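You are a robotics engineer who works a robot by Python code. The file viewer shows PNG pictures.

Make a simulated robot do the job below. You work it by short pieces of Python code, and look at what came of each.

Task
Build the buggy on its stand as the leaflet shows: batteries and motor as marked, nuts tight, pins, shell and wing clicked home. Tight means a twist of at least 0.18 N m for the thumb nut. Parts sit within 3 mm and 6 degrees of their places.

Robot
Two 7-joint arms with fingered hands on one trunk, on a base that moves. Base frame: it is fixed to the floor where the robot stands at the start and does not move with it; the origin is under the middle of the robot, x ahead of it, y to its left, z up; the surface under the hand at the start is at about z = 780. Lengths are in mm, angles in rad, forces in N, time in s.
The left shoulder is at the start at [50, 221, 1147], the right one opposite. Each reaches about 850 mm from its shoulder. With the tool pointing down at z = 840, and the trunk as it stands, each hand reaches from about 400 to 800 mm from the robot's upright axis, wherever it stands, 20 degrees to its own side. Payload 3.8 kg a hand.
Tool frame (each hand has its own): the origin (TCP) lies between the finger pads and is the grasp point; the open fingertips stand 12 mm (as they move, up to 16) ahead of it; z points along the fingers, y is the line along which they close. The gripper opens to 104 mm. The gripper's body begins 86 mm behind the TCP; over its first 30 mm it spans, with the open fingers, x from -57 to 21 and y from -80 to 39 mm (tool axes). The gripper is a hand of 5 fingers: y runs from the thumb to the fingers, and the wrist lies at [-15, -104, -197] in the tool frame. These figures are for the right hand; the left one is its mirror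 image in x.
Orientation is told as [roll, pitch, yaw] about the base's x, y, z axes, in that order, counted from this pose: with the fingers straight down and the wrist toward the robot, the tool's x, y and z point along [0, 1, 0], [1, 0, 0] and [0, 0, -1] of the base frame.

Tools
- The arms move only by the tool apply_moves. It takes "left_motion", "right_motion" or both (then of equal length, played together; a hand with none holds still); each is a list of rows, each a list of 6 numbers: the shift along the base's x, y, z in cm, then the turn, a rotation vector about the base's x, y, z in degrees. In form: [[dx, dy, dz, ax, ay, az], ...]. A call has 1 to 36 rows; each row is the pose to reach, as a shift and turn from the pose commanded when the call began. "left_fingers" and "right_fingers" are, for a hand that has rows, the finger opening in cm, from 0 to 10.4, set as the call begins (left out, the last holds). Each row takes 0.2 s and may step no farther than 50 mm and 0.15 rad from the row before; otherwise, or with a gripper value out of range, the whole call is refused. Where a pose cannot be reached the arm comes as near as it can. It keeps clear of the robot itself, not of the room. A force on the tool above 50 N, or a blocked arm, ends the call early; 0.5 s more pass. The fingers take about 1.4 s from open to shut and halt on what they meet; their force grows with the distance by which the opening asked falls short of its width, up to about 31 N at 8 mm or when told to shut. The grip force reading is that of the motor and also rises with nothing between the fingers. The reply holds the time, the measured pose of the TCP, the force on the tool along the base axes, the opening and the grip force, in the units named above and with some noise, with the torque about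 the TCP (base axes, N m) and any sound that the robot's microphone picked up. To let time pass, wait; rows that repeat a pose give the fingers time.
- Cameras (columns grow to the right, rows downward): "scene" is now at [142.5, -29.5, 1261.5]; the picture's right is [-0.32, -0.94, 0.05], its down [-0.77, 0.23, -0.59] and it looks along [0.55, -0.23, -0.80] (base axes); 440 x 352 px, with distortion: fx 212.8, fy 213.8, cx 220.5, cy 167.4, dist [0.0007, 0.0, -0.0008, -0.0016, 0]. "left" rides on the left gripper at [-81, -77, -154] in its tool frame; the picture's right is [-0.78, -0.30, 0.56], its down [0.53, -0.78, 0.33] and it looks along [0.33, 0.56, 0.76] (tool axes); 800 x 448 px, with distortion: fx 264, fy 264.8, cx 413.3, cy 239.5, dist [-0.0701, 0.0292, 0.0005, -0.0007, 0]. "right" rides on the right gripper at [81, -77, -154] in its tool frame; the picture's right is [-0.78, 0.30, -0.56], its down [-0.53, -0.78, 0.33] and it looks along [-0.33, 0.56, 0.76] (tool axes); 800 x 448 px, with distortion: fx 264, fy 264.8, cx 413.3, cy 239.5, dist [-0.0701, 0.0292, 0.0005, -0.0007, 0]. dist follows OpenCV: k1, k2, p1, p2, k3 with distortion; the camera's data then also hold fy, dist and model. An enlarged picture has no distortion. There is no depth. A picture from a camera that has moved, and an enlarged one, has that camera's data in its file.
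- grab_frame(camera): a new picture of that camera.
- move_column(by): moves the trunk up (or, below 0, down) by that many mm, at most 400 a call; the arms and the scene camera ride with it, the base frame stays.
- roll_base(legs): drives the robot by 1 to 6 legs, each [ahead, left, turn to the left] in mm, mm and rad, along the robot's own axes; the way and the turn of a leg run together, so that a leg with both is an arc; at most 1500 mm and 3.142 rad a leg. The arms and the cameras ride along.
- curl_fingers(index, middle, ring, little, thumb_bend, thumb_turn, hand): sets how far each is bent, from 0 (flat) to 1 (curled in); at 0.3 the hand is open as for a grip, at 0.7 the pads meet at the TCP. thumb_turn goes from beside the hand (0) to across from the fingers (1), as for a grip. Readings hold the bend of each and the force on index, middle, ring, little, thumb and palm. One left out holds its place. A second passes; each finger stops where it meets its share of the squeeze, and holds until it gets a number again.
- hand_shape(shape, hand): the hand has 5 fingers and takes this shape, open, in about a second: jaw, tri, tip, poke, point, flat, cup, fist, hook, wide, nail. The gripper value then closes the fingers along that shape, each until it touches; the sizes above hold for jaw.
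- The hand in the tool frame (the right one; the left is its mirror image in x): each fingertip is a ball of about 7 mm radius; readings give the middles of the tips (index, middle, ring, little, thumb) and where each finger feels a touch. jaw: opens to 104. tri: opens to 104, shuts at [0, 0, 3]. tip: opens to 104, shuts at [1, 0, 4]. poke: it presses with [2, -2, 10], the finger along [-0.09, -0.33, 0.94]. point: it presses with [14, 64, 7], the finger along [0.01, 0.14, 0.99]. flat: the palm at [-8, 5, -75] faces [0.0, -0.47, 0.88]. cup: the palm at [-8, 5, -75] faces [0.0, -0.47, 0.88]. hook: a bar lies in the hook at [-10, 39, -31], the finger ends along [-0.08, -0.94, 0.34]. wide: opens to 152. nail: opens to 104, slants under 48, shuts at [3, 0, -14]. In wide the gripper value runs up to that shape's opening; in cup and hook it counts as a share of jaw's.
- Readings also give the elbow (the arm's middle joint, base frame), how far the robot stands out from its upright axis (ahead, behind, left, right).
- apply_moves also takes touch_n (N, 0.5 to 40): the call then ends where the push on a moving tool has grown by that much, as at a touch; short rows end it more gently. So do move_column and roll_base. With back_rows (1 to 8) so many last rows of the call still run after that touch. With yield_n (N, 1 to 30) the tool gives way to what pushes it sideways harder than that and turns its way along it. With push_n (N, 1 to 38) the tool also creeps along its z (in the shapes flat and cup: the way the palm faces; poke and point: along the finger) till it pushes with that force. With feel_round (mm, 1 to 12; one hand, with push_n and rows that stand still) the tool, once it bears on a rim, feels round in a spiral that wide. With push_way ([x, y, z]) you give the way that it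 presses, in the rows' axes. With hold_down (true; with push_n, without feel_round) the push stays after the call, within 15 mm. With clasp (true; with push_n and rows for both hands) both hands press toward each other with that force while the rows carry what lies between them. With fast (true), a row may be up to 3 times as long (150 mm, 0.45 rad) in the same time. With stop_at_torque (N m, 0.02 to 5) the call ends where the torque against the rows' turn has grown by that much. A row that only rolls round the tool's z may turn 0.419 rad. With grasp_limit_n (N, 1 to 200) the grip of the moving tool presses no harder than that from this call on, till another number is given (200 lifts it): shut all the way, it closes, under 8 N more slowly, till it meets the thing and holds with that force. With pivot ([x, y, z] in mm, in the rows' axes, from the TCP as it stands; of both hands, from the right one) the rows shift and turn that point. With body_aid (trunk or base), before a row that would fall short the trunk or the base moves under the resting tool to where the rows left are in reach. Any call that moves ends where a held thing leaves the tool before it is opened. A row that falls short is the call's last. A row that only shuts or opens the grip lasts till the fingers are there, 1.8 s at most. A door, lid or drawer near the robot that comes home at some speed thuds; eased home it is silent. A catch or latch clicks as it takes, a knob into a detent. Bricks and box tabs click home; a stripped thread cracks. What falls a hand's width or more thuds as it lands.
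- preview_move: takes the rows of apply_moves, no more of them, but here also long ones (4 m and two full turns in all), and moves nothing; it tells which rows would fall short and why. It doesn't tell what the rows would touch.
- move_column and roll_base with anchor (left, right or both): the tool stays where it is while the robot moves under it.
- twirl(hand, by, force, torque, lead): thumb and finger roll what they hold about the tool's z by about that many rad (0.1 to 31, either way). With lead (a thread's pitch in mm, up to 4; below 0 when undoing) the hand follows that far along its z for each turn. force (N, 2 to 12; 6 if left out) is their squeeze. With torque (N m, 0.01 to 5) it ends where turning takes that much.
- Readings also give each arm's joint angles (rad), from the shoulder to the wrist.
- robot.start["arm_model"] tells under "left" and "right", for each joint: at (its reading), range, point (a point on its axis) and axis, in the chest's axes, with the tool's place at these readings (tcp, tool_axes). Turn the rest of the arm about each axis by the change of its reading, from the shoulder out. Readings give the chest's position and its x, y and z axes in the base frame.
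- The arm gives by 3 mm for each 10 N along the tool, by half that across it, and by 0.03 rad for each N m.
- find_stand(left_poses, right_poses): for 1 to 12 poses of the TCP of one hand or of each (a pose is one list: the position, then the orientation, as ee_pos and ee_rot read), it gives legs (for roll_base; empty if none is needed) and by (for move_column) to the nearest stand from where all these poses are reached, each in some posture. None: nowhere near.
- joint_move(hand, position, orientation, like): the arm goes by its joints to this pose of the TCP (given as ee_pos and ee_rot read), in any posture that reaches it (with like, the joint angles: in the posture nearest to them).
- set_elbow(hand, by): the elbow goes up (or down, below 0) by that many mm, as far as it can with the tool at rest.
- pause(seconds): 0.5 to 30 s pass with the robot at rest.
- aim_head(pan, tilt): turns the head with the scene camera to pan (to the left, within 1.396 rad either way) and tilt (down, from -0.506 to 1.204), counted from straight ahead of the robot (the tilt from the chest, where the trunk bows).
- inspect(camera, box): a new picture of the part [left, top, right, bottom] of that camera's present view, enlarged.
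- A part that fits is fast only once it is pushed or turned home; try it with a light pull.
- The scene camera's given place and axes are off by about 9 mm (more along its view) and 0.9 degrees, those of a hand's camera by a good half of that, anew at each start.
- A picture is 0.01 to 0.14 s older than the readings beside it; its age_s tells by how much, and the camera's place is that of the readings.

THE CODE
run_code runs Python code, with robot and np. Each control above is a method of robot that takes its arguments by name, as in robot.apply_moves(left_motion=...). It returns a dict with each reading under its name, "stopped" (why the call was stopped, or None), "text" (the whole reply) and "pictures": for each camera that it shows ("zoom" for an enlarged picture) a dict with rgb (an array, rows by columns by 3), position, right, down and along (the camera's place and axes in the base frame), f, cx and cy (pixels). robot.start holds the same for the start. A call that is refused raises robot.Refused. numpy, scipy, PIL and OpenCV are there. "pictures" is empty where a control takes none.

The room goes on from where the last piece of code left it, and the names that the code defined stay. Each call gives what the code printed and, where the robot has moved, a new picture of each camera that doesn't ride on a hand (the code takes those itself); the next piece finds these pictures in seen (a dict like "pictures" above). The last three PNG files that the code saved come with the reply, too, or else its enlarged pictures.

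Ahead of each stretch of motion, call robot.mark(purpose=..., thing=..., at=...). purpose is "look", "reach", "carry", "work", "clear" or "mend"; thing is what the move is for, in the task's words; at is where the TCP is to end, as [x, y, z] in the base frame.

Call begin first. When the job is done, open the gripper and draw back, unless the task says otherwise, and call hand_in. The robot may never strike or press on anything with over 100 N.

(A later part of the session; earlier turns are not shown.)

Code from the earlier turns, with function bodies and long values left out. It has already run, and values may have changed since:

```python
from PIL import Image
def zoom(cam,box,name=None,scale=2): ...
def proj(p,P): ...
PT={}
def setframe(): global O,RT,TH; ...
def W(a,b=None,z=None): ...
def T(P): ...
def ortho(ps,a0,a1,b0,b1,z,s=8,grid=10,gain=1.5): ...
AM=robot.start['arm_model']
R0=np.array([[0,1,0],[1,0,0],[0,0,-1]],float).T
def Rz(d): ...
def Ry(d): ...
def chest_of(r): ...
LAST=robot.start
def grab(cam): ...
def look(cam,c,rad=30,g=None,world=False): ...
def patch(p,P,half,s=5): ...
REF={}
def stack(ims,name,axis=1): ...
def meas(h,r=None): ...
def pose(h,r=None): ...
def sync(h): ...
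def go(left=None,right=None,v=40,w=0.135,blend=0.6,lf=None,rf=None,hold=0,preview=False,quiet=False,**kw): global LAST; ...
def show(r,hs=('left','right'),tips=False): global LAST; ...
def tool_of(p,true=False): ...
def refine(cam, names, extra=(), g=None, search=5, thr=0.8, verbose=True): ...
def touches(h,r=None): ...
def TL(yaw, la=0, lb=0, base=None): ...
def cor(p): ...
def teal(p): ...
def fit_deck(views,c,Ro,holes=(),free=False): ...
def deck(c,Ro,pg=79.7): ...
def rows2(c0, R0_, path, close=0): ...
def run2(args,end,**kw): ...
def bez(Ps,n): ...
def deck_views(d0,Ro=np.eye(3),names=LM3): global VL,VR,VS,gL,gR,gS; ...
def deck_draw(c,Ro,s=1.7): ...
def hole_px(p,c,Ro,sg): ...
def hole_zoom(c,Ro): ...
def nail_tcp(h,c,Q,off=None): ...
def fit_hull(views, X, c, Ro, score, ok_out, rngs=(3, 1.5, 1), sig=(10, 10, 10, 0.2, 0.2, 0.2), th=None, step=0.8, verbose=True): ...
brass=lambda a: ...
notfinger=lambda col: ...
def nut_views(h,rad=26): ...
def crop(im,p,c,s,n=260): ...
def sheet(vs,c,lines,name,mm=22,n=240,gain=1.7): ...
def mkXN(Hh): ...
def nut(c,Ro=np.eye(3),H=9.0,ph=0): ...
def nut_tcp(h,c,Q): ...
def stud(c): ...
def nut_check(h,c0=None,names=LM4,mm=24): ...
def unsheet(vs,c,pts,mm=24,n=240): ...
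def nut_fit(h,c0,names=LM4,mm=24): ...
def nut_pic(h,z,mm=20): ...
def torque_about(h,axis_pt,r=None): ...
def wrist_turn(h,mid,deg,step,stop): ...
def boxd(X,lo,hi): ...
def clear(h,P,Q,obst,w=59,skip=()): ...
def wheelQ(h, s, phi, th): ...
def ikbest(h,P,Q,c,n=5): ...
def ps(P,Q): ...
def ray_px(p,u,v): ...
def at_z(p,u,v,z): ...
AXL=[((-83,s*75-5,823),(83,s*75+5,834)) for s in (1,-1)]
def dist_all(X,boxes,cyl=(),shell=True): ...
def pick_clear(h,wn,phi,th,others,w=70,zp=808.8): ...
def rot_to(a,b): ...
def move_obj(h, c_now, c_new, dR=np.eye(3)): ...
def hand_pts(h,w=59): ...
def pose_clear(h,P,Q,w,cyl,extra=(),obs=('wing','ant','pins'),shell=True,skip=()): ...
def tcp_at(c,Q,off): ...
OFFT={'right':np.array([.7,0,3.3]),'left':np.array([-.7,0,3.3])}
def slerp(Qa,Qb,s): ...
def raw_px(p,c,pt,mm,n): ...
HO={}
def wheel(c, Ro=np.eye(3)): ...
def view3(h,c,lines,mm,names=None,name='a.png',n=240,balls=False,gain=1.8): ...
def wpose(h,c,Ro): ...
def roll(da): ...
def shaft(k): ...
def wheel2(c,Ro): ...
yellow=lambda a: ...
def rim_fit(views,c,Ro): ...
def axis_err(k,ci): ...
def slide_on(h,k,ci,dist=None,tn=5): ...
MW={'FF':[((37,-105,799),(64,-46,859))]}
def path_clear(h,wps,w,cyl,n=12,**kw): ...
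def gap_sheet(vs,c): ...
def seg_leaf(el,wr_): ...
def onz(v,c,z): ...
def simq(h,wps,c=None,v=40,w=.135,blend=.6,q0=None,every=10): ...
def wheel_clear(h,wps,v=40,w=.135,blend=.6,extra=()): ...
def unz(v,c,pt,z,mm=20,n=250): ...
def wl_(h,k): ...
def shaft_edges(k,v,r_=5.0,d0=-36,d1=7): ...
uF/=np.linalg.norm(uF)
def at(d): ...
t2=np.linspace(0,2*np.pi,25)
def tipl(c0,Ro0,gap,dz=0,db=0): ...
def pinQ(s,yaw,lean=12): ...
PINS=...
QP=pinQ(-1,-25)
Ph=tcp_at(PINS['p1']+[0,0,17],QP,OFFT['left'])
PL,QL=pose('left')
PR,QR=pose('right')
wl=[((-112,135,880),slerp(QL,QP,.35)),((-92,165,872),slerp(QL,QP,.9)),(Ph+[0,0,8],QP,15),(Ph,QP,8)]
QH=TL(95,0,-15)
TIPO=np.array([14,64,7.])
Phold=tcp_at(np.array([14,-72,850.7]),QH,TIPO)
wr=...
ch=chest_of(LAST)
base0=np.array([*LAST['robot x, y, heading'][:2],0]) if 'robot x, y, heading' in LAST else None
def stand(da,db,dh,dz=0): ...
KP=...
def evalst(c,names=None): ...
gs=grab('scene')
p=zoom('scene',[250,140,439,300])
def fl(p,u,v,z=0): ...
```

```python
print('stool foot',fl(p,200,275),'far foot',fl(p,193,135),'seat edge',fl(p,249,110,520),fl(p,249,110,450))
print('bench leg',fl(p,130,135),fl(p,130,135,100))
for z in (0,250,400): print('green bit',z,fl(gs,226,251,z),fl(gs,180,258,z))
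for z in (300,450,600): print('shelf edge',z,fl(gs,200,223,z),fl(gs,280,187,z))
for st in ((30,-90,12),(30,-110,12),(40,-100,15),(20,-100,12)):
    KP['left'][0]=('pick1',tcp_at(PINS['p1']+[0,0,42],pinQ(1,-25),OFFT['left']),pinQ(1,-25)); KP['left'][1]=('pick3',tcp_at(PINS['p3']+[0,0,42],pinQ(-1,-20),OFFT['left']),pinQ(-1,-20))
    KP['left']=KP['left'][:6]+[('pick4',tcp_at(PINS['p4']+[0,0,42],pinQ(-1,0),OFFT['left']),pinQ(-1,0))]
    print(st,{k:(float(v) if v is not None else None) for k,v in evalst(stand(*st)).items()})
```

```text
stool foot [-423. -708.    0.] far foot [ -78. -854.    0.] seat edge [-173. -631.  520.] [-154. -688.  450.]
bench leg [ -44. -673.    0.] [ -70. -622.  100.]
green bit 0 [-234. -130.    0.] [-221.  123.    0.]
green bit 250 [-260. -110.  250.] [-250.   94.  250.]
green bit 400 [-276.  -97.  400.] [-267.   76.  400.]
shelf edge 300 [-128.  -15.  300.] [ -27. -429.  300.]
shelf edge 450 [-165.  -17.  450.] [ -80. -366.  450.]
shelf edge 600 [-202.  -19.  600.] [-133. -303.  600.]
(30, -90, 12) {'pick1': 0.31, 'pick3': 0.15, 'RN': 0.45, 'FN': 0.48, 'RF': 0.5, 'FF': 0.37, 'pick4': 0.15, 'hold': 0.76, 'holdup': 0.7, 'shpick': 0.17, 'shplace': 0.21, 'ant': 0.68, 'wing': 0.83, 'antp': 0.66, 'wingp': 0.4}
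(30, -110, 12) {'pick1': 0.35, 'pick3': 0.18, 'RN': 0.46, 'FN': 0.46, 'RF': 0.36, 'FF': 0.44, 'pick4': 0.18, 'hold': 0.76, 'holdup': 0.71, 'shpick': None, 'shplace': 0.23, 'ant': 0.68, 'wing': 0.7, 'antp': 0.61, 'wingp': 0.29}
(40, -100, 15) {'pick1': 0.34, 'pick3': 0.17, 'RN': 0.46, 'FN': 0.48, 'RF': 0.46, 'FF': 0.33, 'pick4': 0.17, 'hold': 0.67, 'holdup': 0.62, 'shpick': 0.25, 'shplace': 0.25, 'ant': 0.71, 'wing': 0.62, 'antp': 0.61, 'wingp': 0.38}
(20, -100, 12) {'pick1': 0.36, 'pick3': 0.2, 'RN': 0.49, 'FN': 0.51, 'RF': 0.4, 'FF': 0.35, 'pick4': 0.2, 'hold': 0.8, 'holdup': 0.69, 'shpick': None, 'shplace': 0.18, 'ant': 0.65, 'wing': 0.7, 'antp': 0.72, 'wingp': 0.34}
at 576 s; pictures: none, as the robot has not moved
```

```python
PR,QR=pose('right')
robot.mark(purpose='clear',thing='front near wheel',at=[float(x) for x in W((-92,-122,905))])
r=go(right=[(PR+uF*.6,QR,1)],rf=68,blend=.2,hold=2,quiet=True)
PR,QR=pose('right')
Qm=RT@Rz(-14)@RT.T@slerp(QR,QH,.55)
wr=[(PR+uF*10,QR,8),(PR+uF*38,QR,20),((-104,-100,880),slerp(QR,Qm,.45)),((-90,-124,908),Qm,25)]
print(path_clear('right',wr,68,[]),min(x[3] for x in simq('right',wr)))
r=go(right=wr,blend=.4)
gs=refine('scene',['shF']); v=look('scene',HO['FN']+[8,0,-3],28,gs); v2=look('scene',HO['RN']+[8,0,-3],28,gs)
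stack([sheet([v2],HO['RN'],shaft('RN'),None,20,250,2.2),sheet([v],HO['FN'],shaft('FN'),None,20,250,2.2)],'a.png',1)
```

```text
[(3.8, 0), (3.9, 0), (19.9, 1), (30.7, 1)] 0.0
t 579.8 stopped: None
right T [-102.1  -98.   879.2] yaw 85.6 z [ 0.927 -0.013 -0.376] F [ 0.4 -0.2  0.9] M [-0.01  0.01 -0.04] w 70.7 gf 0.0 ff [0.1, 0.0, 0.0, 0.0, 0.0, 0.0]
   q [ 0.41  1.28 -1.2   2.51 -0.88 -0.62  0.46] el [-398. -496. 1051.] tips [-0.3, 41.3, 4.0] [-0.3, -41.4, 2.7]
  > right hand out of reach, approached as far as the arm can: row 7 (row 7: joint 4 at its end (1 is at the shoulder); short by 5.0 mm and 0.035 rad)
scene marks ['shF'] corr [0.04 0.   0.02] [-0.   0.1  0. ] res 0.0
at 580 s; pictures: scene, a.png
```

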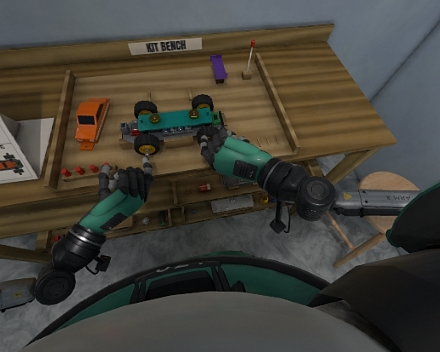

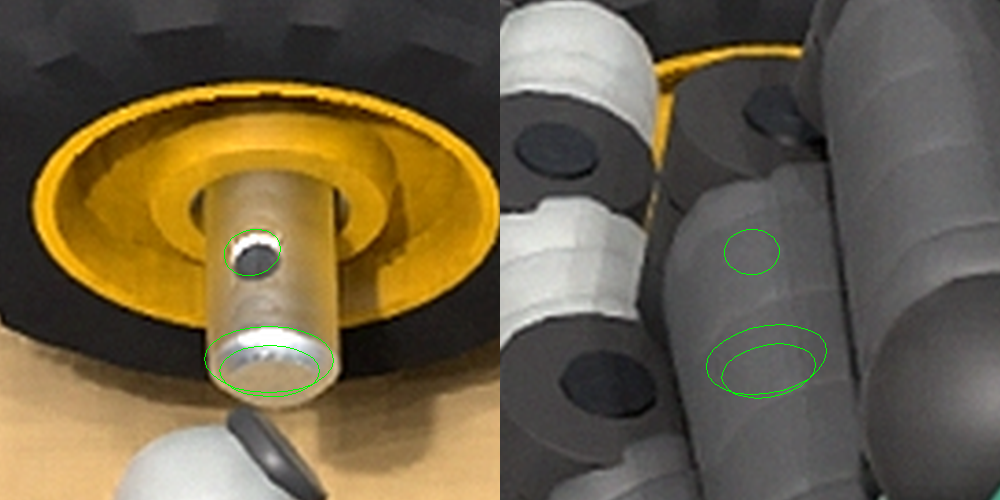

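```python
leg=[28,-102,np.radians(14)]
for mode in ('arc','lin'):
  for h,w in (('left',68),('right',70)):
    P,Q=meas(h); out=[]
    for s in np.linspace(0,1,8):
        th=leg[2]*s+1e-9; d=np.array(leg[:2])*s
        if mode=='arc': d=np.array([[np.sin(th),-(1-np.cos(th))],[1-np.cos(th),np.sin(th)]])/th@d
        Rr=Rz(np.degrees(th)); Pw=base0+RT@[*d,0]+Rr@(W(P)-base0)
        out.append(pose_clear(h,T(Pw),Rr@Q,w,[],sum(MW.values(),[])+AXL)[0])
    print(mode,h,out,T(Pw).round())
for n,P,hf in (('ridge',(-62,-190,793),14),('antb',(190.7,-240.9,809.5),10),('wallR',(-128,-284,836),10)):
    q=look('scene',P,25,gs); print(n,q is not None)
ortho(look('scene',(-60,-210,793),80,gs),-135,10,-300,-130,792,5).save('a.png')
```

```text
arc left [31.4, 32.7, 32.2, 31.1, 30.1, 29.2, 28.4, 27.6] [-117.  101.  858.]
arc right [28.8, 25.0, 21.8, 19.4, 17.6, 17.1, 17.1, 17.1] [ -50. -100.  879.]
lin left [31.4, 32.9, 32.9, 32.8, 33.1, 33.9, 35.0, 36.7] [-129.   97.  858.]
lin right [28.8, 25.1, 22.3, 20.4, 18.7, 17.6, 17.2, 17.1] [ -62. -105.  879.]
ridge True
antb True
wallR True
at 580 s; pictures: a.png
```

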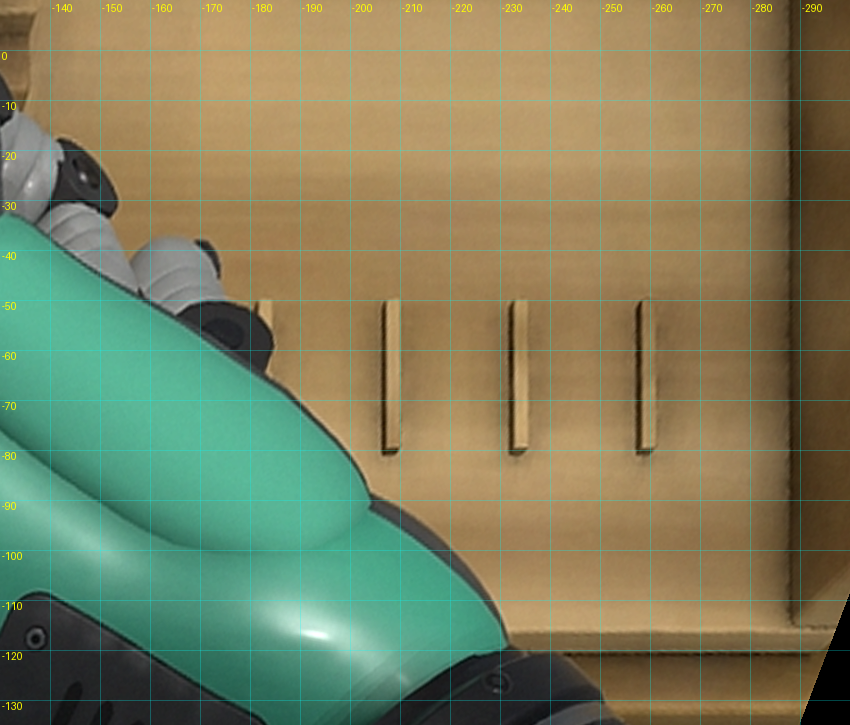

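```python
PT['ridge']=W((-76,-233,792.3)); REF['ridge']=patch(look('scene',(-76,-233,792.3),18,gs),PT['ridge'],10); LM4=['shF','ridge']
robot.mark(purpose='reach',thing='the pins (a stand from which they are in reach)',at=[float(x) for x in W((-120,100,858))])
r=robot.roll_base(legs=[[float(x) for x in leg]]); show(r); sync('left'); sync('right'); ch=chest_of(LAST); base0=np.array([*LAST['robot x, y, heading'][:2],0]); print(T(base0),LAST['robot x, y, heading'])
gs=refine('scene',LM4)
ims=[]
for k in ('RN','FN'): ims.append(sheet([look('scene',HO[k]+[8,0,-3],28,gs)],HO[k],shaft(k),None,20,250,2.2))
stack(ims,'a.png',1)
def pinl(c,Ro=np.eye(3)):
    # c: middle of the head's top
    f=lambda X:W(np.array(c)+np.array(X,float)@Ro.T)
    return [f(np.c_[r_*np.cos(t2),r_*np.sin(t2),z+0*t2]) for r_,z in ((5.75,0),(6.75,-18))]+[f([[0,0,-18],[0,0,-30]])]
stack([sheet([look('scene',PINS[k]-[0,0,9],22,gs)],PINS[k]-[0,0,9],pinl(PINS[k]),None,18,170,1.8) for k in ('p4','p3','p2','p1')],'b.png',1)
```

```text
t 581.5 stopped: None
left T [-115.8   99.5  857.6] yaw -76.3 z [0.972 0.236 0.002] F [0.5 0.4 0. ] M [ 0.03 -0.    0.03] w 67.5 gf 0.0 ff [0.0, 0.0, 0.1, 0.1, 0.0, 0.1]
   q [ 0.65  1.25 -1.7   2.28 -1.67 -0.92  0.81] el [-454.  400. 1044.] tips [-0.6, 41.2, 3.9] [-0.5, -42.1, 2.7]
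right T [ -49.8 -102.4  877.9] yaw 99.5 z [ 0.903  0.209 -0.375] F [0.3 0.1 1.1] M [-0.01 -0.01 -0.01] w 70.7 gf 0.1 ff [0.0, 0.0, 0.1, 0.0, 0.1, 0.0]
   q [ 0.41  1.28 -1.2   2.51 -0.89 -0.62  0.46] el [-243. -559. 1048.] tips [-0.3, 41.3, 4.0] [-0.3, -41.4, 2.7]
[-442.44904118  -95.17644022    0.        ] [-66.0, -75.1, -0.084]
scene marks ['shF'] corr [ 0.1  -0.03  0.06] [0.  0.3 0.1] res 0.0
at 581 s; pictures: scene, a.png, b.png
```

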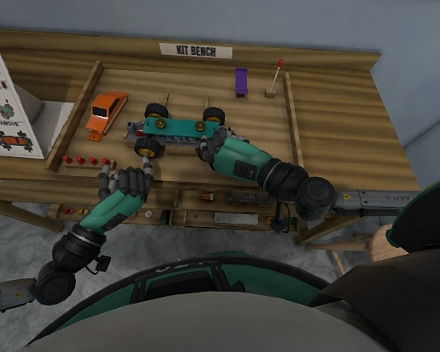

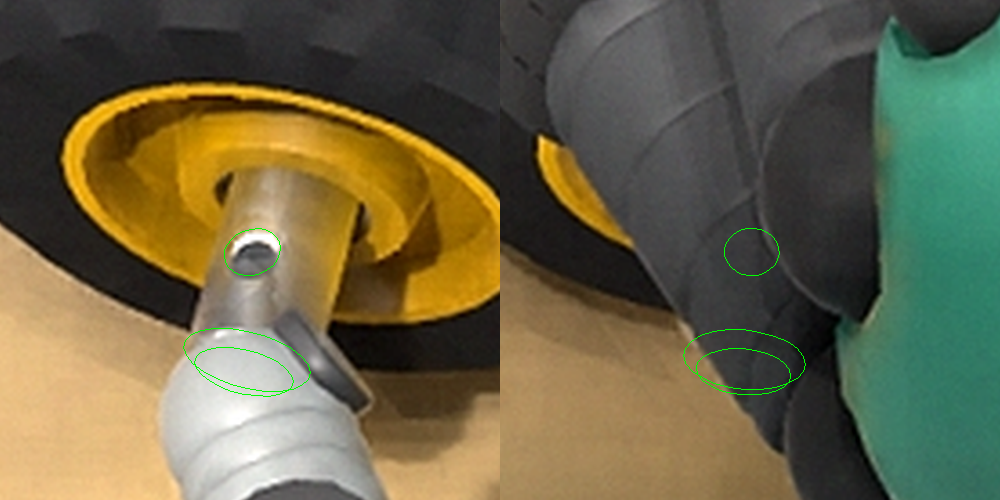

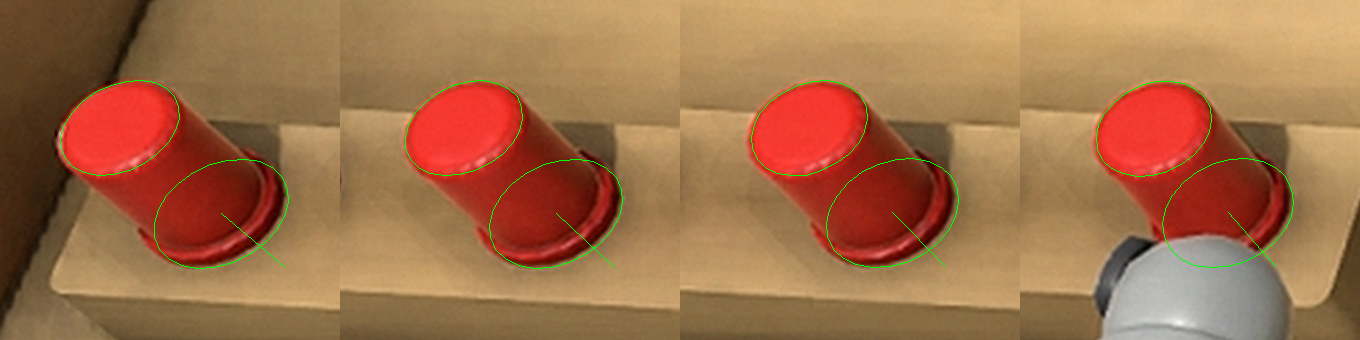

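```python
def check(h,wp,w,cyl=(),**kw):
    o=simq(h,wp,**kw); ok=max(x[2] for x in o)<1 and min(x[3] for x in o)>.04
    print(h,'err %.1f'%max(x[2] for x in o),'margin %.2f'%min(x[3] for x in o),o[-1][1].round(2),o[-1][4].round(),path_clear(h,wp,w,list(cyl))); return ok
QP=pinQ(-1,-20); Ph=tcp_at(PINS['p3']+[0,0,14],QP,OFFT['left'])
PL,QL=pose('left'); PR,QR=pose('right')
wl=[((-105,150,872),slerp(QL,QP,.35)),((-88,215,862),slerp(QL,QP,.9)),(Ph+[0,0,8],QP,15),(Ph,QP,8)]
wr=[((-10,-128,896),slerp(QR,QH,.45)),(Phold+[0,0,36],QH,20)]
check('left',wl,26); check('right',wr,70); go(left=wl,right=wr,preview=True)
```

```text
left err 51.5 margin 0.00 [ 0.68  1.41 -0.92  2.32  0.75 -0.87  0.44] [-464.  415. 1101.] [(26.9, 1), (29.3, 6), (16.4, 0), (10.0, 0)]
right err 16.5 margin 0.00 [ 0.84  1.09 -0.86  1.87  1.92 -0.98 -1.01] [-175. -518. 1045.] [(15.8, 0), (18.6, 1)]
16 rows; left hand would fall short: row 6, 7, 8, 9, 10, 11, 12, 13, 14, 15, 16 (row 6: joint 4 at its end (1 is at the shoulder); short by 9.0 mm and 0.105 rad; another posture of the arm reaches the last pose; with body_aid the robot looks for a place from which the rows are in reach)
right hand would fall short: row 2, 3, 4, 5, 6 (row 2: joint 4 at its end (1 is at the shoulder); short by 3.0 mm and 0.035 rad; another posture of the arm reaches the last pose; with body_aid the robot looks for a place from which the rows are in reach)
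left fingertips at the last pose, as now bent (base frame): [[408.0, 97.0, 835.0], [372.0, 124.0, 887.0], [379.0, 137.0, 899.0], [384.0, 145.0, 908.0], [343.0, 149.0, 837.0]]
right fingertips at the last pose, as now bent (base frame): [[383.0, -221.0, 885.0], [377.0, -278.0, 923.0], [391.0, -287.0, 931.0], [401.0, -292.0, 937.0], [364.0, -300.0, 864.0]]
at 581 s; pictures: scene
```

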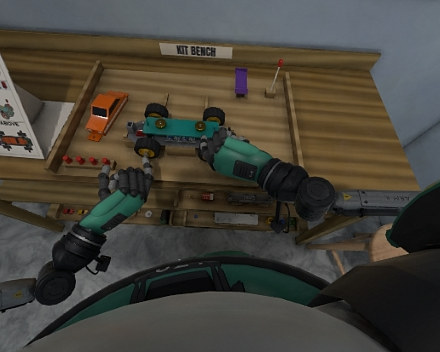

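```python
wl=[((-85,135,876),slerp(QL,QP,.12)),((-48,178,880),slerp(QL,QP,.5)),((-66,222,862),slerp(QL,QP,.88)),(Ph+[0,0,8],QP,15),(Ph,QP,8)]
wr=[((-12,-108,890),slerp(QR,QH,.08)),((32,-128,898),slerp(QR,QH,.5)),(Phold+[0,0,36],QH,20)]
okl=check('left',wl,26); okr=check('right',wr,70); go(left=wl,right=wr,preview=True)
print([round(x[3],2) for x in simq('right',wr)])
```

```text
left err 0.0 margin 0.05 [ 0.75  1.42 -0.99  2.32  0.75 -0.86  0.45] [-463.  416. 1104.] [(15.9, 1), (18.4, 0), (25.8, 6), (16.4, 0), (10.0, 0)]
right err 0.0 margin 0.00 [ 0.86  1.1  -0.88  1.87  1.92 -0.97 -1.02] [-174. -519. 1047.] [(15.8, 0), (23.8, 0), (18.6, 1)]
16 rows; every row is in reach
left fingertips at the last pose, as now bent (base frame): [[408.0, 97.0, 835.0], [372.0, 124.0, 887.0], [379.0, 137.0, 899.0], [384.0, 145.0, 908.0], [343.0, 149.0, 837.0]]
right fingertips at the last pose, as now bent (base frame): [[383.0, -221.0, 885.0], [377.0, -278.0, 923.0], [391.0, -287.0, 931.0], [401.0, -292.0, 937.0], [364.0, -300.0, 864.0]]
[np.float64(0.0), np.float64(0.0), np.float64(0.01), np.float64(0.01), np.float64(0.02), np.float64(0.04), np.float64(0.05), np.float64(0.08), np.float64(0.11), np.float64(0.14), np.float64(0.18), np.float64(0.22), np.float64(0.27), np.float64(0.31), np.float64(0.35), np.float64(0.39), np.float64(0.44), np.float64(0.49), np.float64(0.54), np.float64(0.59), np.float64(0.62), np.float64(0.64), np.float64(0.64), np.float64(0.65)]
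at 581 s; pictures: scene
```

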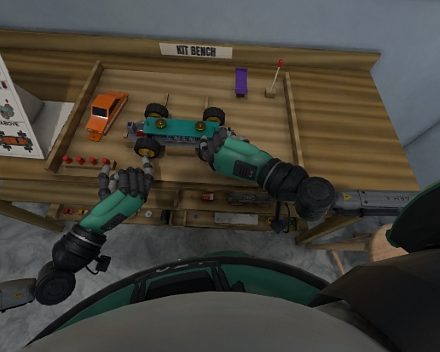

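```python
robot.mark(purpose='reach',thing='first pin; the other hand to steady the buggy',at=[float(x) for x in W(Ph)])
r=go(left=wl,right=wr,lf=24)
r=robot.hand_shape(shape='point',hand='right'); show(r,['right']); print(r['right_fingertips'])
XP=np.vstack([np.c_[r_*np.cos(t2[:-1]),r_*np.sin(t2[:-1]),z+0*t2[:-1]] for r_,z in ((5.0,0),(5.75,-.8),(5.75,-15))])
def tipsl(h,g):
    P,Q=tool_of(g,True); ti=np.array(LAST[h+'_fingertips']); out=[]
    q=cor(g)
    for k in (0,4): out.append(P+Q@ti[k]+7*(np.cos(t2)[:,None]*q['right']+np.sin(t2)[:,None]*q['down']))
    return out
g,vs=view3('left',PINS['p3'],lambda g:pinl(PINS['p3'])+pinl(PINS['p2']),30,name='a.png',n=260)
gR=grab('right'); cc=np.array([14,-72,851.]); P,Q=tool_of(gR,True); print('tip',T(P+Q@np.array(r['right_fingertips'][0])))
ring=[W(cc+np.c_[7*np.cos(t2),7*np.sin(t2),0*t2])]
stack([sheet([v],cc+[0,0,15],ring,None,50,250,1.8) for v in (look('right',cc,60,gR),look('scene',cc,60))],'b.png',1)
```

```text
t 585.1 stopped: None
left T [-84.9 230.7 838.2] yaw -19.8 z [ 0.069  0.196 -0.978] F [-0.   0.4 -0.1] M [0.   0.02 0.  ] w 22.0 gf 0.1 ff [0.0, 0.0, 0.0, 0.0, 0.0, 0.1]
   q [ 1.06  1.44 -1.31  2.32  0.75 -0.83  0.5 ] el [-459.  417. 1117.] tips [0.1, 19.2, 3.9] [-0.2, -19.8, 2.9]
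right T [  32.6 -132.3  878.7] yaw 95.2 z [-0.002  0.261 -0.965] F [ 0.5  1.1 -1.1] M [0.   0.   0.01] w 70.7 gf 0.0 ff [0.1, 0.0, 0.1, 0.0, 0.0, 0.0]
   q [ 1.28  1.18 -1.38  1.87  2.14 -0.82 -1.11] el [-164. -524. 1099.] tips [-0.3, 41.3, 4.0] [-0.3, -41.4, 2.7]
t 586.7 stopped: None
right T [  32.7 -132.4  878.4] yaw 95.0 z [-0.001  0.259 -0.966] F [ 0.9 -0.2  0. ] M [-0.01  0.01 -0.01] w 0.0 gf 0.0 ff [0.1, 0.1, 0.0, 0.1, 0.1, 0.0]
   q [ 1.28  1.18 -1.38  1.87  2.13 -0.82 -1.11] el [-164. -524. 1099.] tips [14.1, 64.9, -0.6] [18.3, 33.1, -28.2]
[[14.1, 64.9, -0.6], [-9.8, -7.7, -52.4], [-24.6, -10.6, -59.1], [-37.5, -11.3, -61.7], [18.3, 33.1, -28.2]]
no marks
no marks
scene marks ['shF', 'ridge'] corr [ 0.17 -0.01 -0.06] [0.  0.4 0.1] res 0.01  
left pinch centre [-84.  232.2 837.1]
tip [ 14.08617733 -72.70267939 894.38870023]
at 587 s; pictures: scene, a.png, b.png
```

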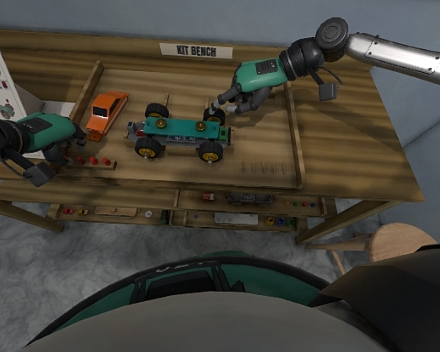

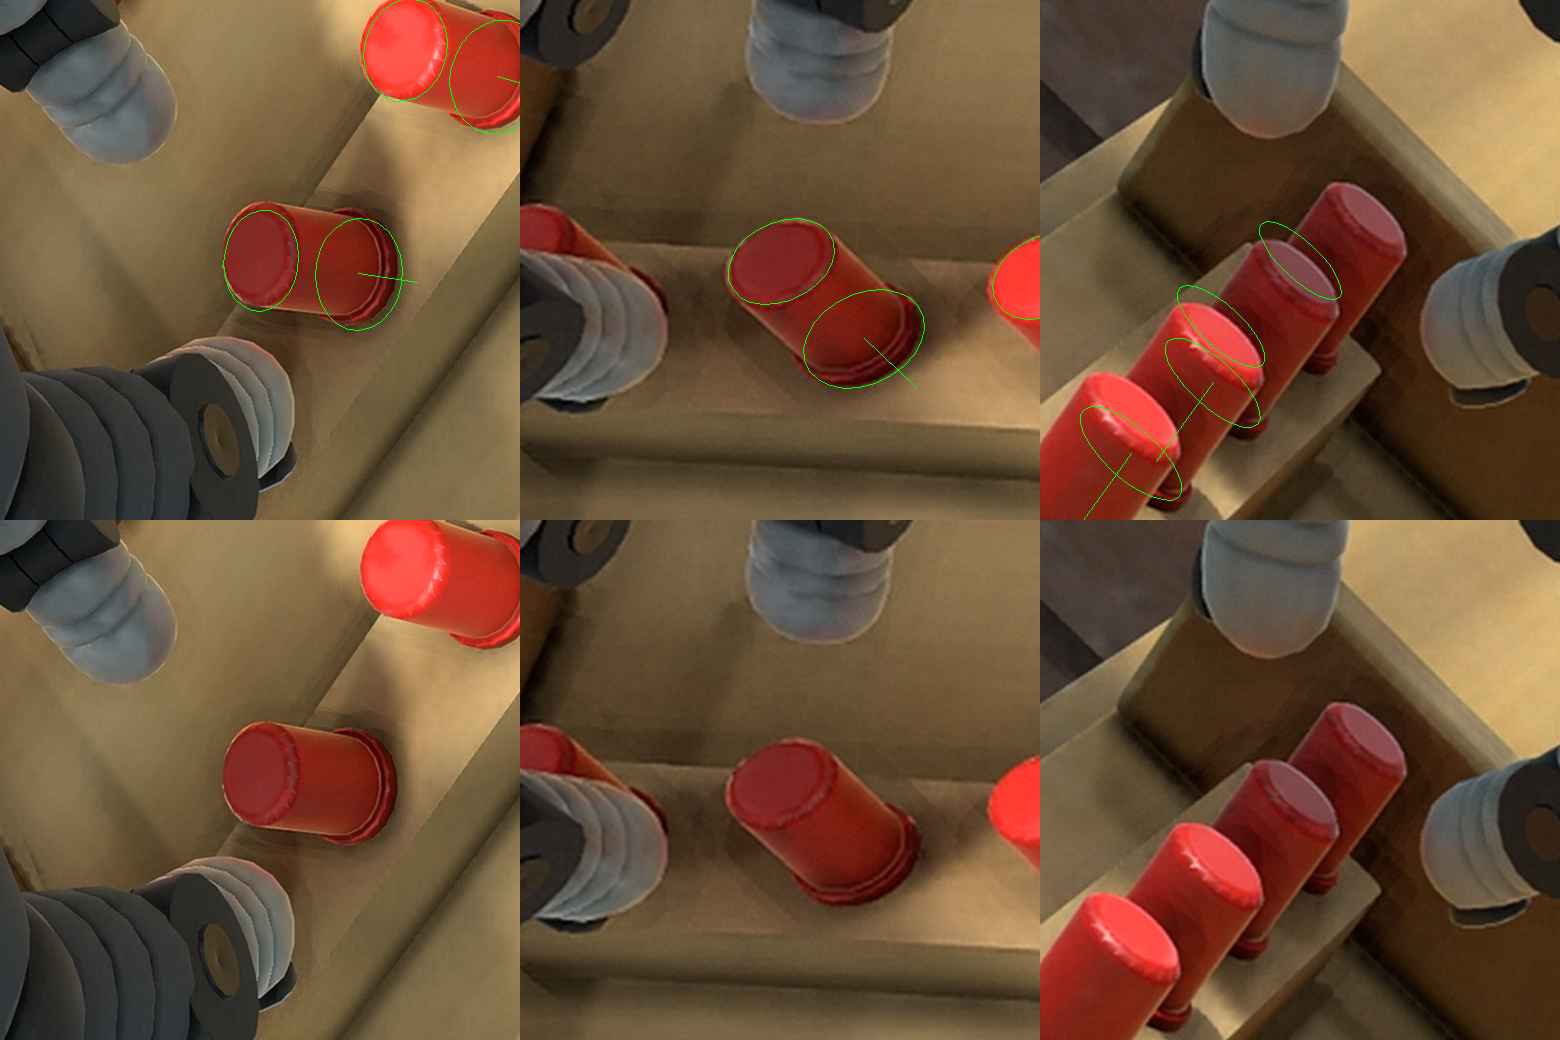

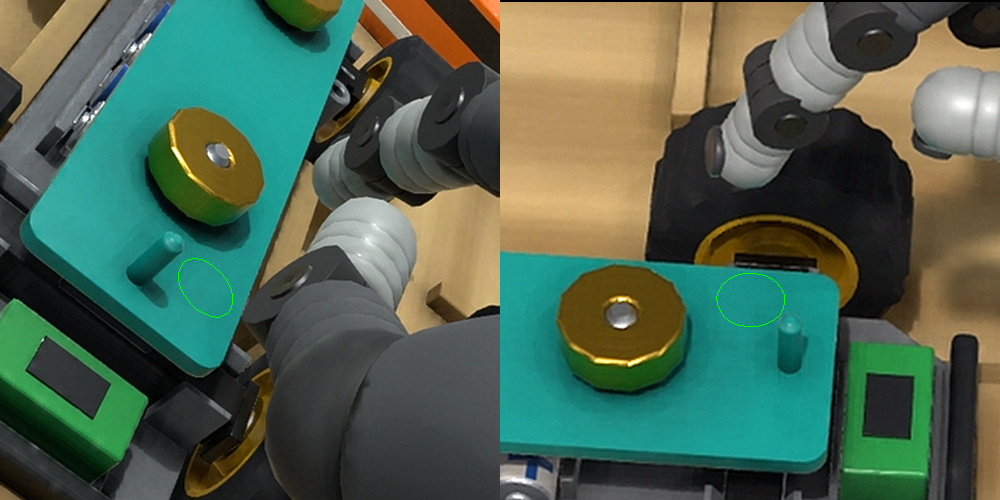

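```python
def red(a): return (a[...,0]-np.maximum(a[...,1],a[...,2])*1.25)/(a[...,0]+15)
XP=np.vstack([np.c_[r_*np.cos(t2[:-1]),r_*np.sin(t2[:-1]),z+0*t2[:-1]] for r_,z in ((5.0,0),(5.8,-.8),(5.8,-14))])
def ballsl(h,g,v,d=(0,0,0),r_=7.2):
    P,Q=tool_of(g,True); ti=np.array(LAST[h+'_fingertips']); q=cor(v); out=[]
    for k in (0,4):
        c=P+Q@ti[k]+RT@np.array(d,float); n_=(c-q['position'])/np.linalg.norm(c-q['position']); e1=np.cross(n_,q['down']); e1/=np.linalg.norm(e1); e2=np.cross(n_,e1)
        out.append(c+r_*(np.cos(t2)[:,None]*e1+np.sin(t2)[:,None]*e2))
    return out
ims=[]
for v in vs: ims.append(sheet([v],PINS['p3']+[0,0,8],ballsl('left',g,v)+pinl(PINS['p3']),None,32,280,1.8))
stack(ims,'a.png',1)
for v in vs[:2]:
    q=cor(v); uv=proj(q,W(PINS['p3']-[0,0,5]))[0].astype(int); uv2=proj(q,W(PINS['p3']+[0,12,-18]))[0].astype(int); print(v['rgb'][uv[1],uv[0]],v['rgb'][uv2[1],uv2[0]],red(v['rgb'].astype(float))[uv[1],uv[0]],red(v['rgb'].astype(float))[uv2[1],uv2[0]])
```

```text
[78 27 25] [56 39 24] 0.47580645161290325 0.10211267605633803
[67 17 15] [39 28 17] 0.5579268292682927 0.07407407407407407
at 587 s; pictures: a.png
```

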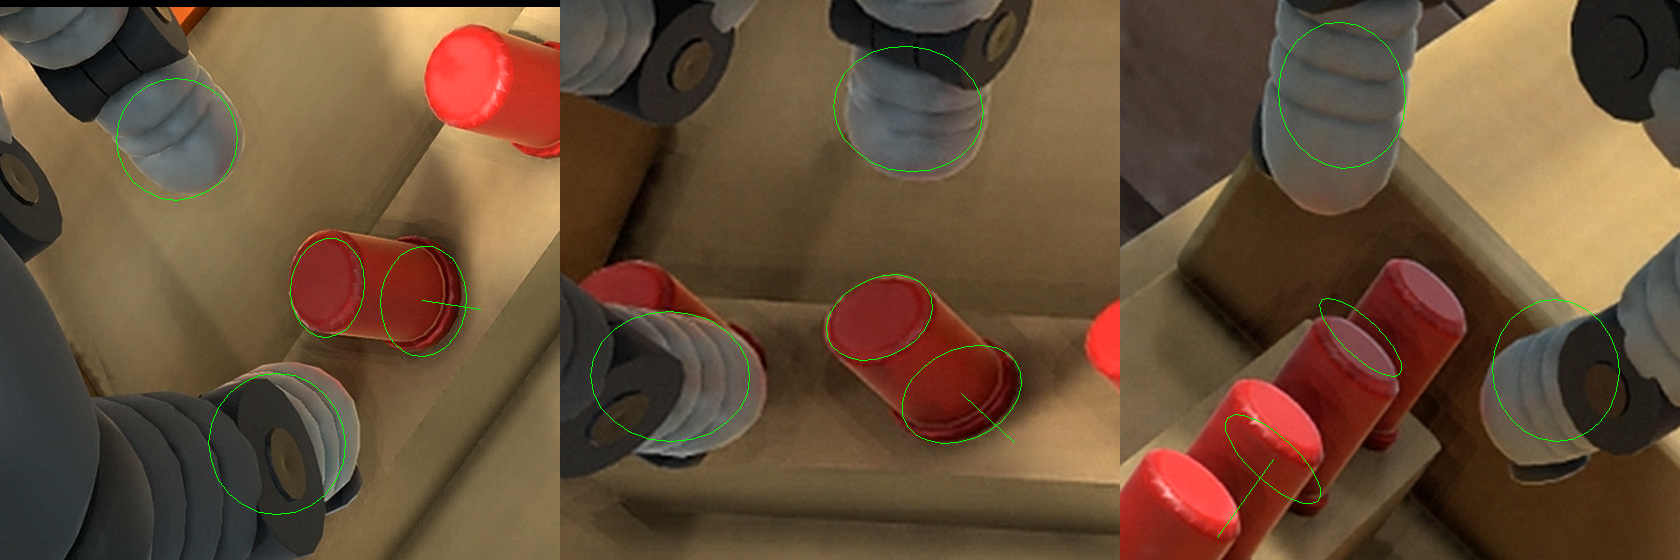

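```python
def pin_fit(views,c,Ro=np.eye(3),rot=.002,**kw): return fit_hull(views,XP,np.array(c,float),Ro,red,lambda col:True,rngs=(2.5,1.2,.8),sig=(5,5,5,rot,rot,1e-4),th=(.33,.22),step=.6,**kw)
cS,_=pin_fit([vs[1]],PINS['p3']); cS=onz(vs[1],cS,822); cO,_=pin_fit([vs[0]],PINS['p3']); cO=onz(vs[0],cO,822); print(cS,cO)
P,Q=tool_of(g,True); ti=np.array(LAST['left_fingertips']); pc=T(P+Q@((ti[0]+ti[4])/2)); print(pc)
xl=(RT.T@Q)[:,0]; xl[2]=0; xl/=np.linalg.norm(xl)
tgt=cO+[0,0,-5.5]-xl*.8; d=tgt-pc; print(d)
PL,QL=pose('left'); PR,QR=pose('right')
dr=np.array([14.5,-70.3,850.7+7+2.5])-[14.1,-72.7,894.4]
robot.mark(purpose='reach',thing='first pin',at=[float(x) for x in W(PL+d)])
r=go(left=[(PL+d*[1,1,.25],QL,4),(PL+d,QL,5)],right=[(PR+dr*[1,1,.4],QR,9),(PR+dr,QR,6)],touch_n=3,blend=.3)
g,vs=view3('left',PINS['p3'],lambda g:pinl(PINS['p3']),26,name='a.png',n=260)
```

```text
fit [-83.63 232.3  820.04] axis [-0.     0.001  1.   ] rot [-0. -0.  0.] n [59] rms 0.09
fit [-101.87  217.72  845.43] axis [0.001 0.    1.   ] rot [-0.   0.1 -0. ] n [55] rms 0.23
[-84.70281808 230.84303522 822.        ] [-84.65130894 229.51135978 822.        ]
[-83.95203723 232.17828025 837.05508615]
[ -0.97113772  -3.41930924 -20.55508615]
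t 588.7 stopped: None
left T [-86.5 228.1 819.5] yaw -19.8 z [ 0.07   0.195 -0.978] F [ 0.2 -0.7  0.1] M [-0.   -0.03  0.01] w 22.0 gf 0.0 ff [0.0, 0.0, 0.1, 0.0, 0.1, 0.1]
   q [ 1.02  1.41 -1.34  2.3   0.66 -0.8   0.54] el [-453.  416. 1108.] tips [0.1, 19.2, 3.9] [-0.2, -19.8, 2.9]
right T [  32.1 -130.7  843.9] yaw 95.0 z [-0.001  0.259 -0.966] F [ 0.4 -0.3  0.2] M [-0.01 -0.    0.03] w 96.0 gf 0.2 ff [0.0, 0.0, 0.1, 0.0, 0.0, 0.0]
   q [ 1.24  1.15 -1.44  1.82  2.15 -0.76 -1.19] el [-157. -516. 1090.] tips [13.8, 63.0, -0.3] [18.0, 31.1, -26.7]
no marks
no marks
scene marks ['ridge'] corr [ 0.13  0.04 -0.03] [-0.1  0.3  0. ] res 0.01  
left pinch centre [-85.6 229.4 815.3]
at 589 s; pictures: scene, a.png
```

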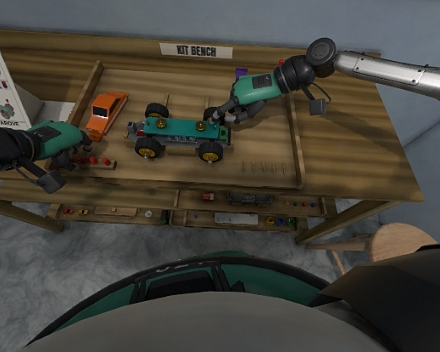

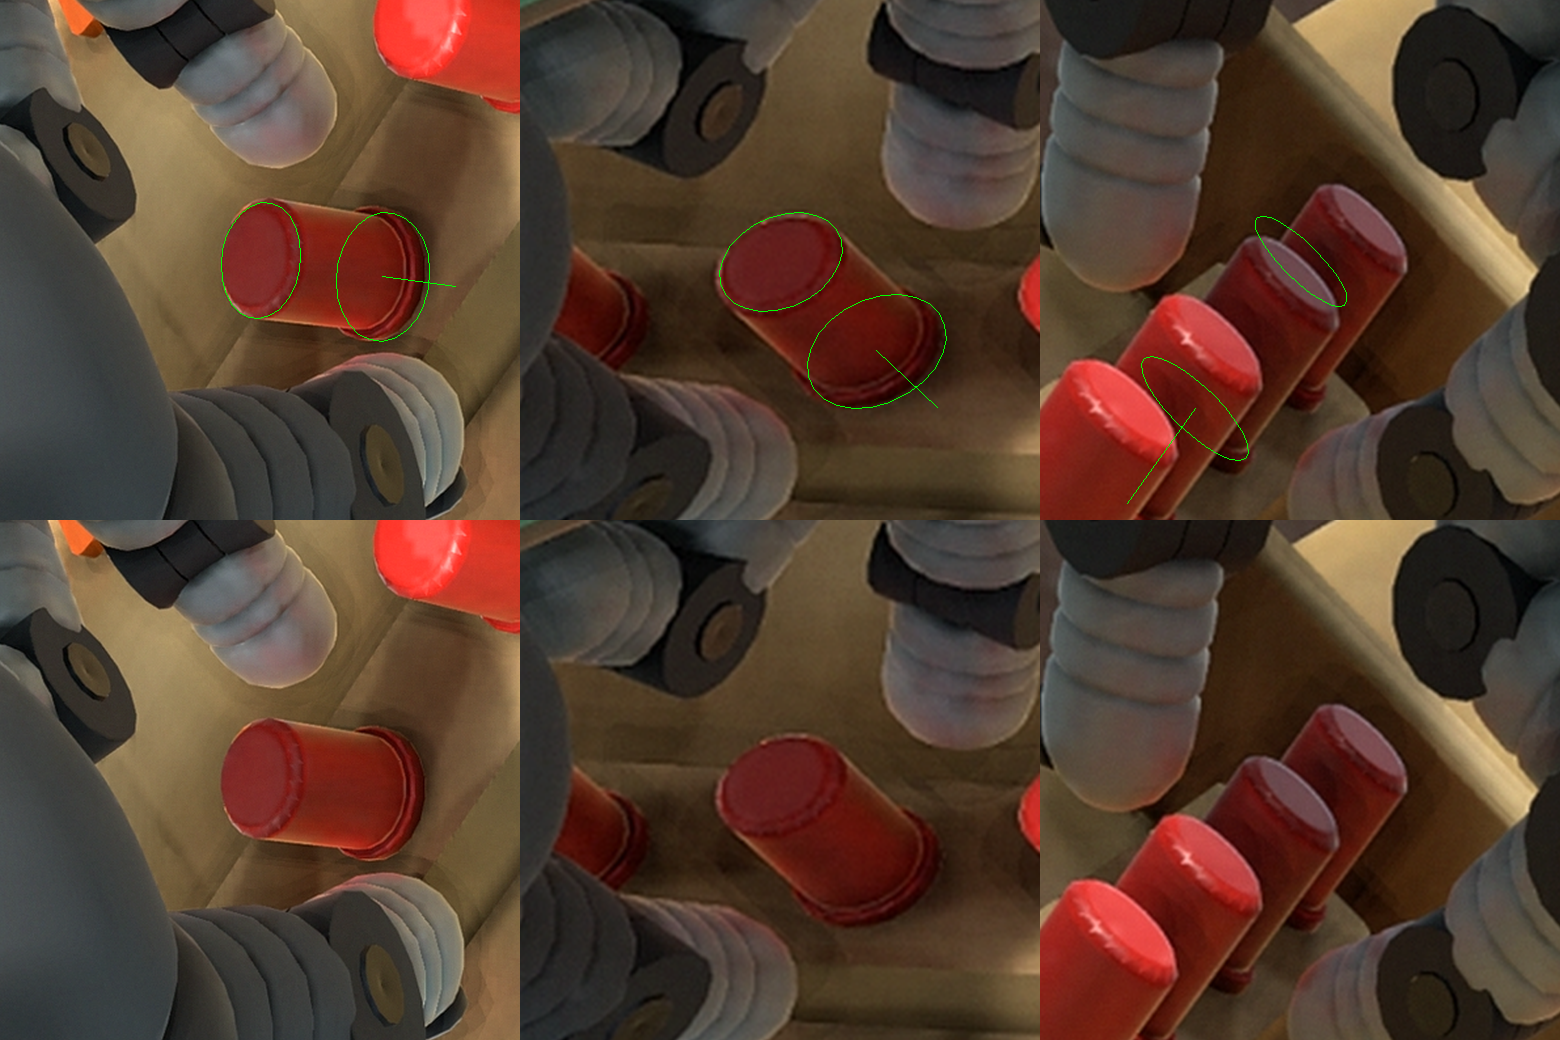

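```python
PL,QL=pose('left')
r=go(left=[(PL+[.5,0,1.5],QL,1.5)],lf=0,grasp_limit_n=16,blend=.15,hold=3); print(touches('left'))
g,vs=view3('left',PINS['p3']-[0,0,5],lambda g:pinl(PINS['p3']),26,name='a.png',n=260)
```

```text
t 591.0 stopped: None
left T [-86.3 228.9 818.5] yaw -19.8 z [ 0.069  0.196 -0.978] F [-1.4 -0.3  0. ] M [-0.02  0.03  0.  ] w 9.5 gf 7.4 ff [5.2, 0.1, 0.0, 0.0, 6.4, 0.0]
   q [ 1.02  1.41 -1.33  2.3   0.67 -0.81  0.54] el [-453.  416. 1108.] tips [-1.9, 10.7, 3.3] [-0.1, -11.6, 2.6]
  > left_touch: [[1.1, 5.3, 4.4], -, -, -, [1.7, -5.9, 2.8]]
[[1.1, 5.3, 4.4], None, None, None, [1.7, -5.9, 2.8]]
no marks
no marks
scene marks ['shF', 'ridge'] corr [0.15 0.04 0.02] [-0.1  0.4  0.3] res 0.01  
left pinch centre [-85.9 228.3 818.4]
at 593 s; pictures: scene, a.png
```

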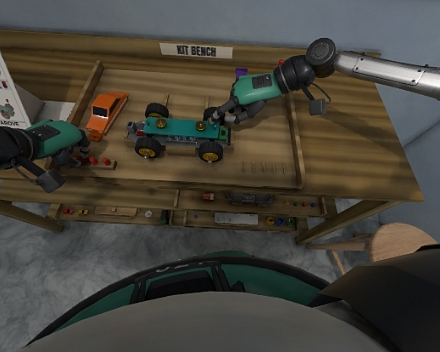

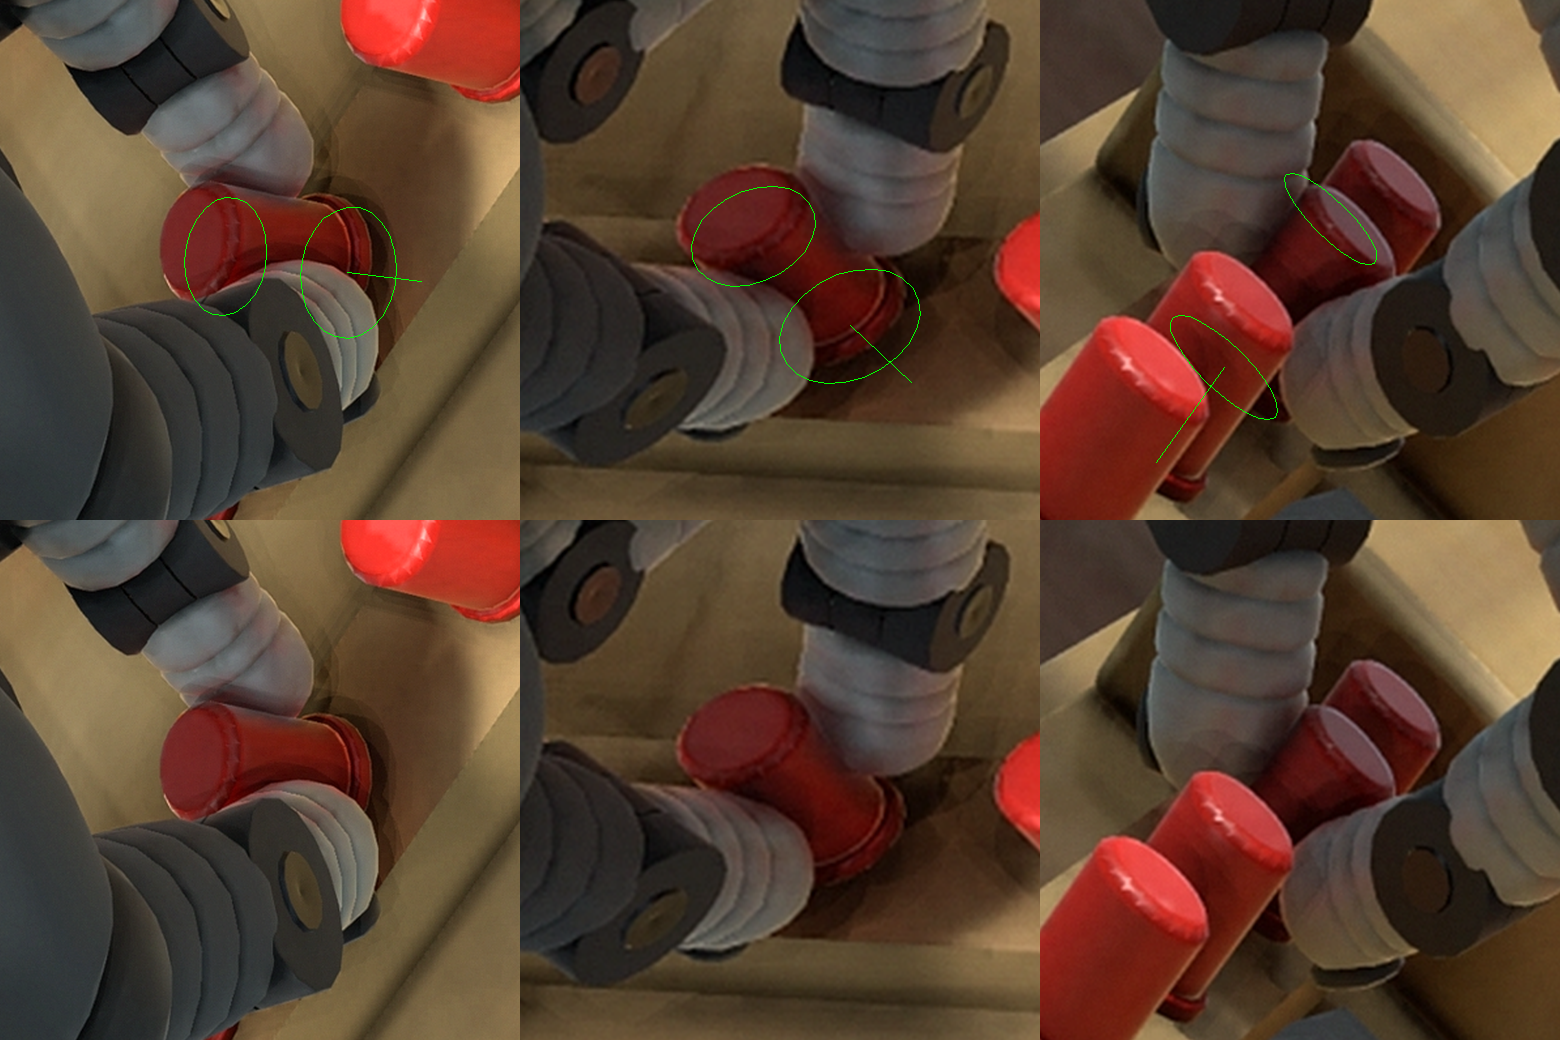

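```python
def reads(h,n=6):
    out=[]
    for k in range(n):
        r=robot.grab_frame(camera=h); out.append(r)
    return out
rs=reads('left'); print(rs[0].keys())
for r in rs: print(r.get('t'),r.get('left_grip_width'),r.get('left_grip_force'),r.get('left_finger forces'),r.get('left_touch'),r.get('left_fingertips',[0]*5)[0],r.get('left_fingertips',[0]*5)[4],T(r['left_ee_pos']).round(1) if 'left_ee_pos' in r else '')
```

```text
dict_keys(['stopped', 'text', 'taken', 'pictures'])
None None None None None 0 0 
None None None None None 0 0 
None None None None None 0 0 
None None None None None 0 0 
None None None None None 0 0 
None None None None None 0 0
at 596 s; pictures: none, as the robot has not moved
```

```python
robot.mark(purpose='work',thing='steady the buggy on its stand',at=[float(x) for x in W(pose('right')[0]-[0,0,3])])
r=robot.apply_moves(right_motion=[[0]*6]*6,push_n=8,push_way=[0,0,-1],hold_down=True); show(r); sync('right')
g,vs=view3('left',PINS['p3']-[0,0,5],lambda g:pinl(PINS['p3']),26,name='a.png',n=260)
```

```text
t 598.3 stopped: None
left T [-86.7 228.5 818.7] yaw -19.8 z [ 0.07   0.195 -0.978] F [-1.1  0.1 -0.6] M [-0.03  0.05  0.02] w 10.4 gf 7.4 ff [5.4, 0.0, 0.1, 0.0, 6.6, 0.0]
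   q [ 1.02  1.41 -1.33  2.3   0.67 -0.81  0.54] el [-453.  416. 1108.] tips [-0.5, 11.4, 3.2] [-0.1, -11.6, 2.6]
right T [  33.4 -130.4  838.6] yaw 95.3 z [-0.004  0.275 -0.961] F [-0.8 -2.1  8.9] M [0.49 0.12 0.07] w 0.3 gf 0.0 ff [7.8, 0.0, 0.0, 0.0, 0.0, 0.0]
   q [ 1.22  1.14 -1.42  1.81  2.17 -0.76 -1.23] el [-156. -518. 1084.] tips [13.5, 63.8, -0.2] [18.0, 31.1, -26.7]
  > left_touch: [[-0.4, 5.6, 3.5], -, -, -, [0.2, -5.0, 2.6]]
  > right_touch: [[14.6, 62.8, 3.9], -, -, -, -]
no marks
no marks
scene marks ['shF'] corr [ 0.14 -0.05  0.07] [0.1 0.4 0.1] res 0.01  
left pinch centre [-86.4 230.  818.7]
at 598 s; pictures: scene, a.png
```

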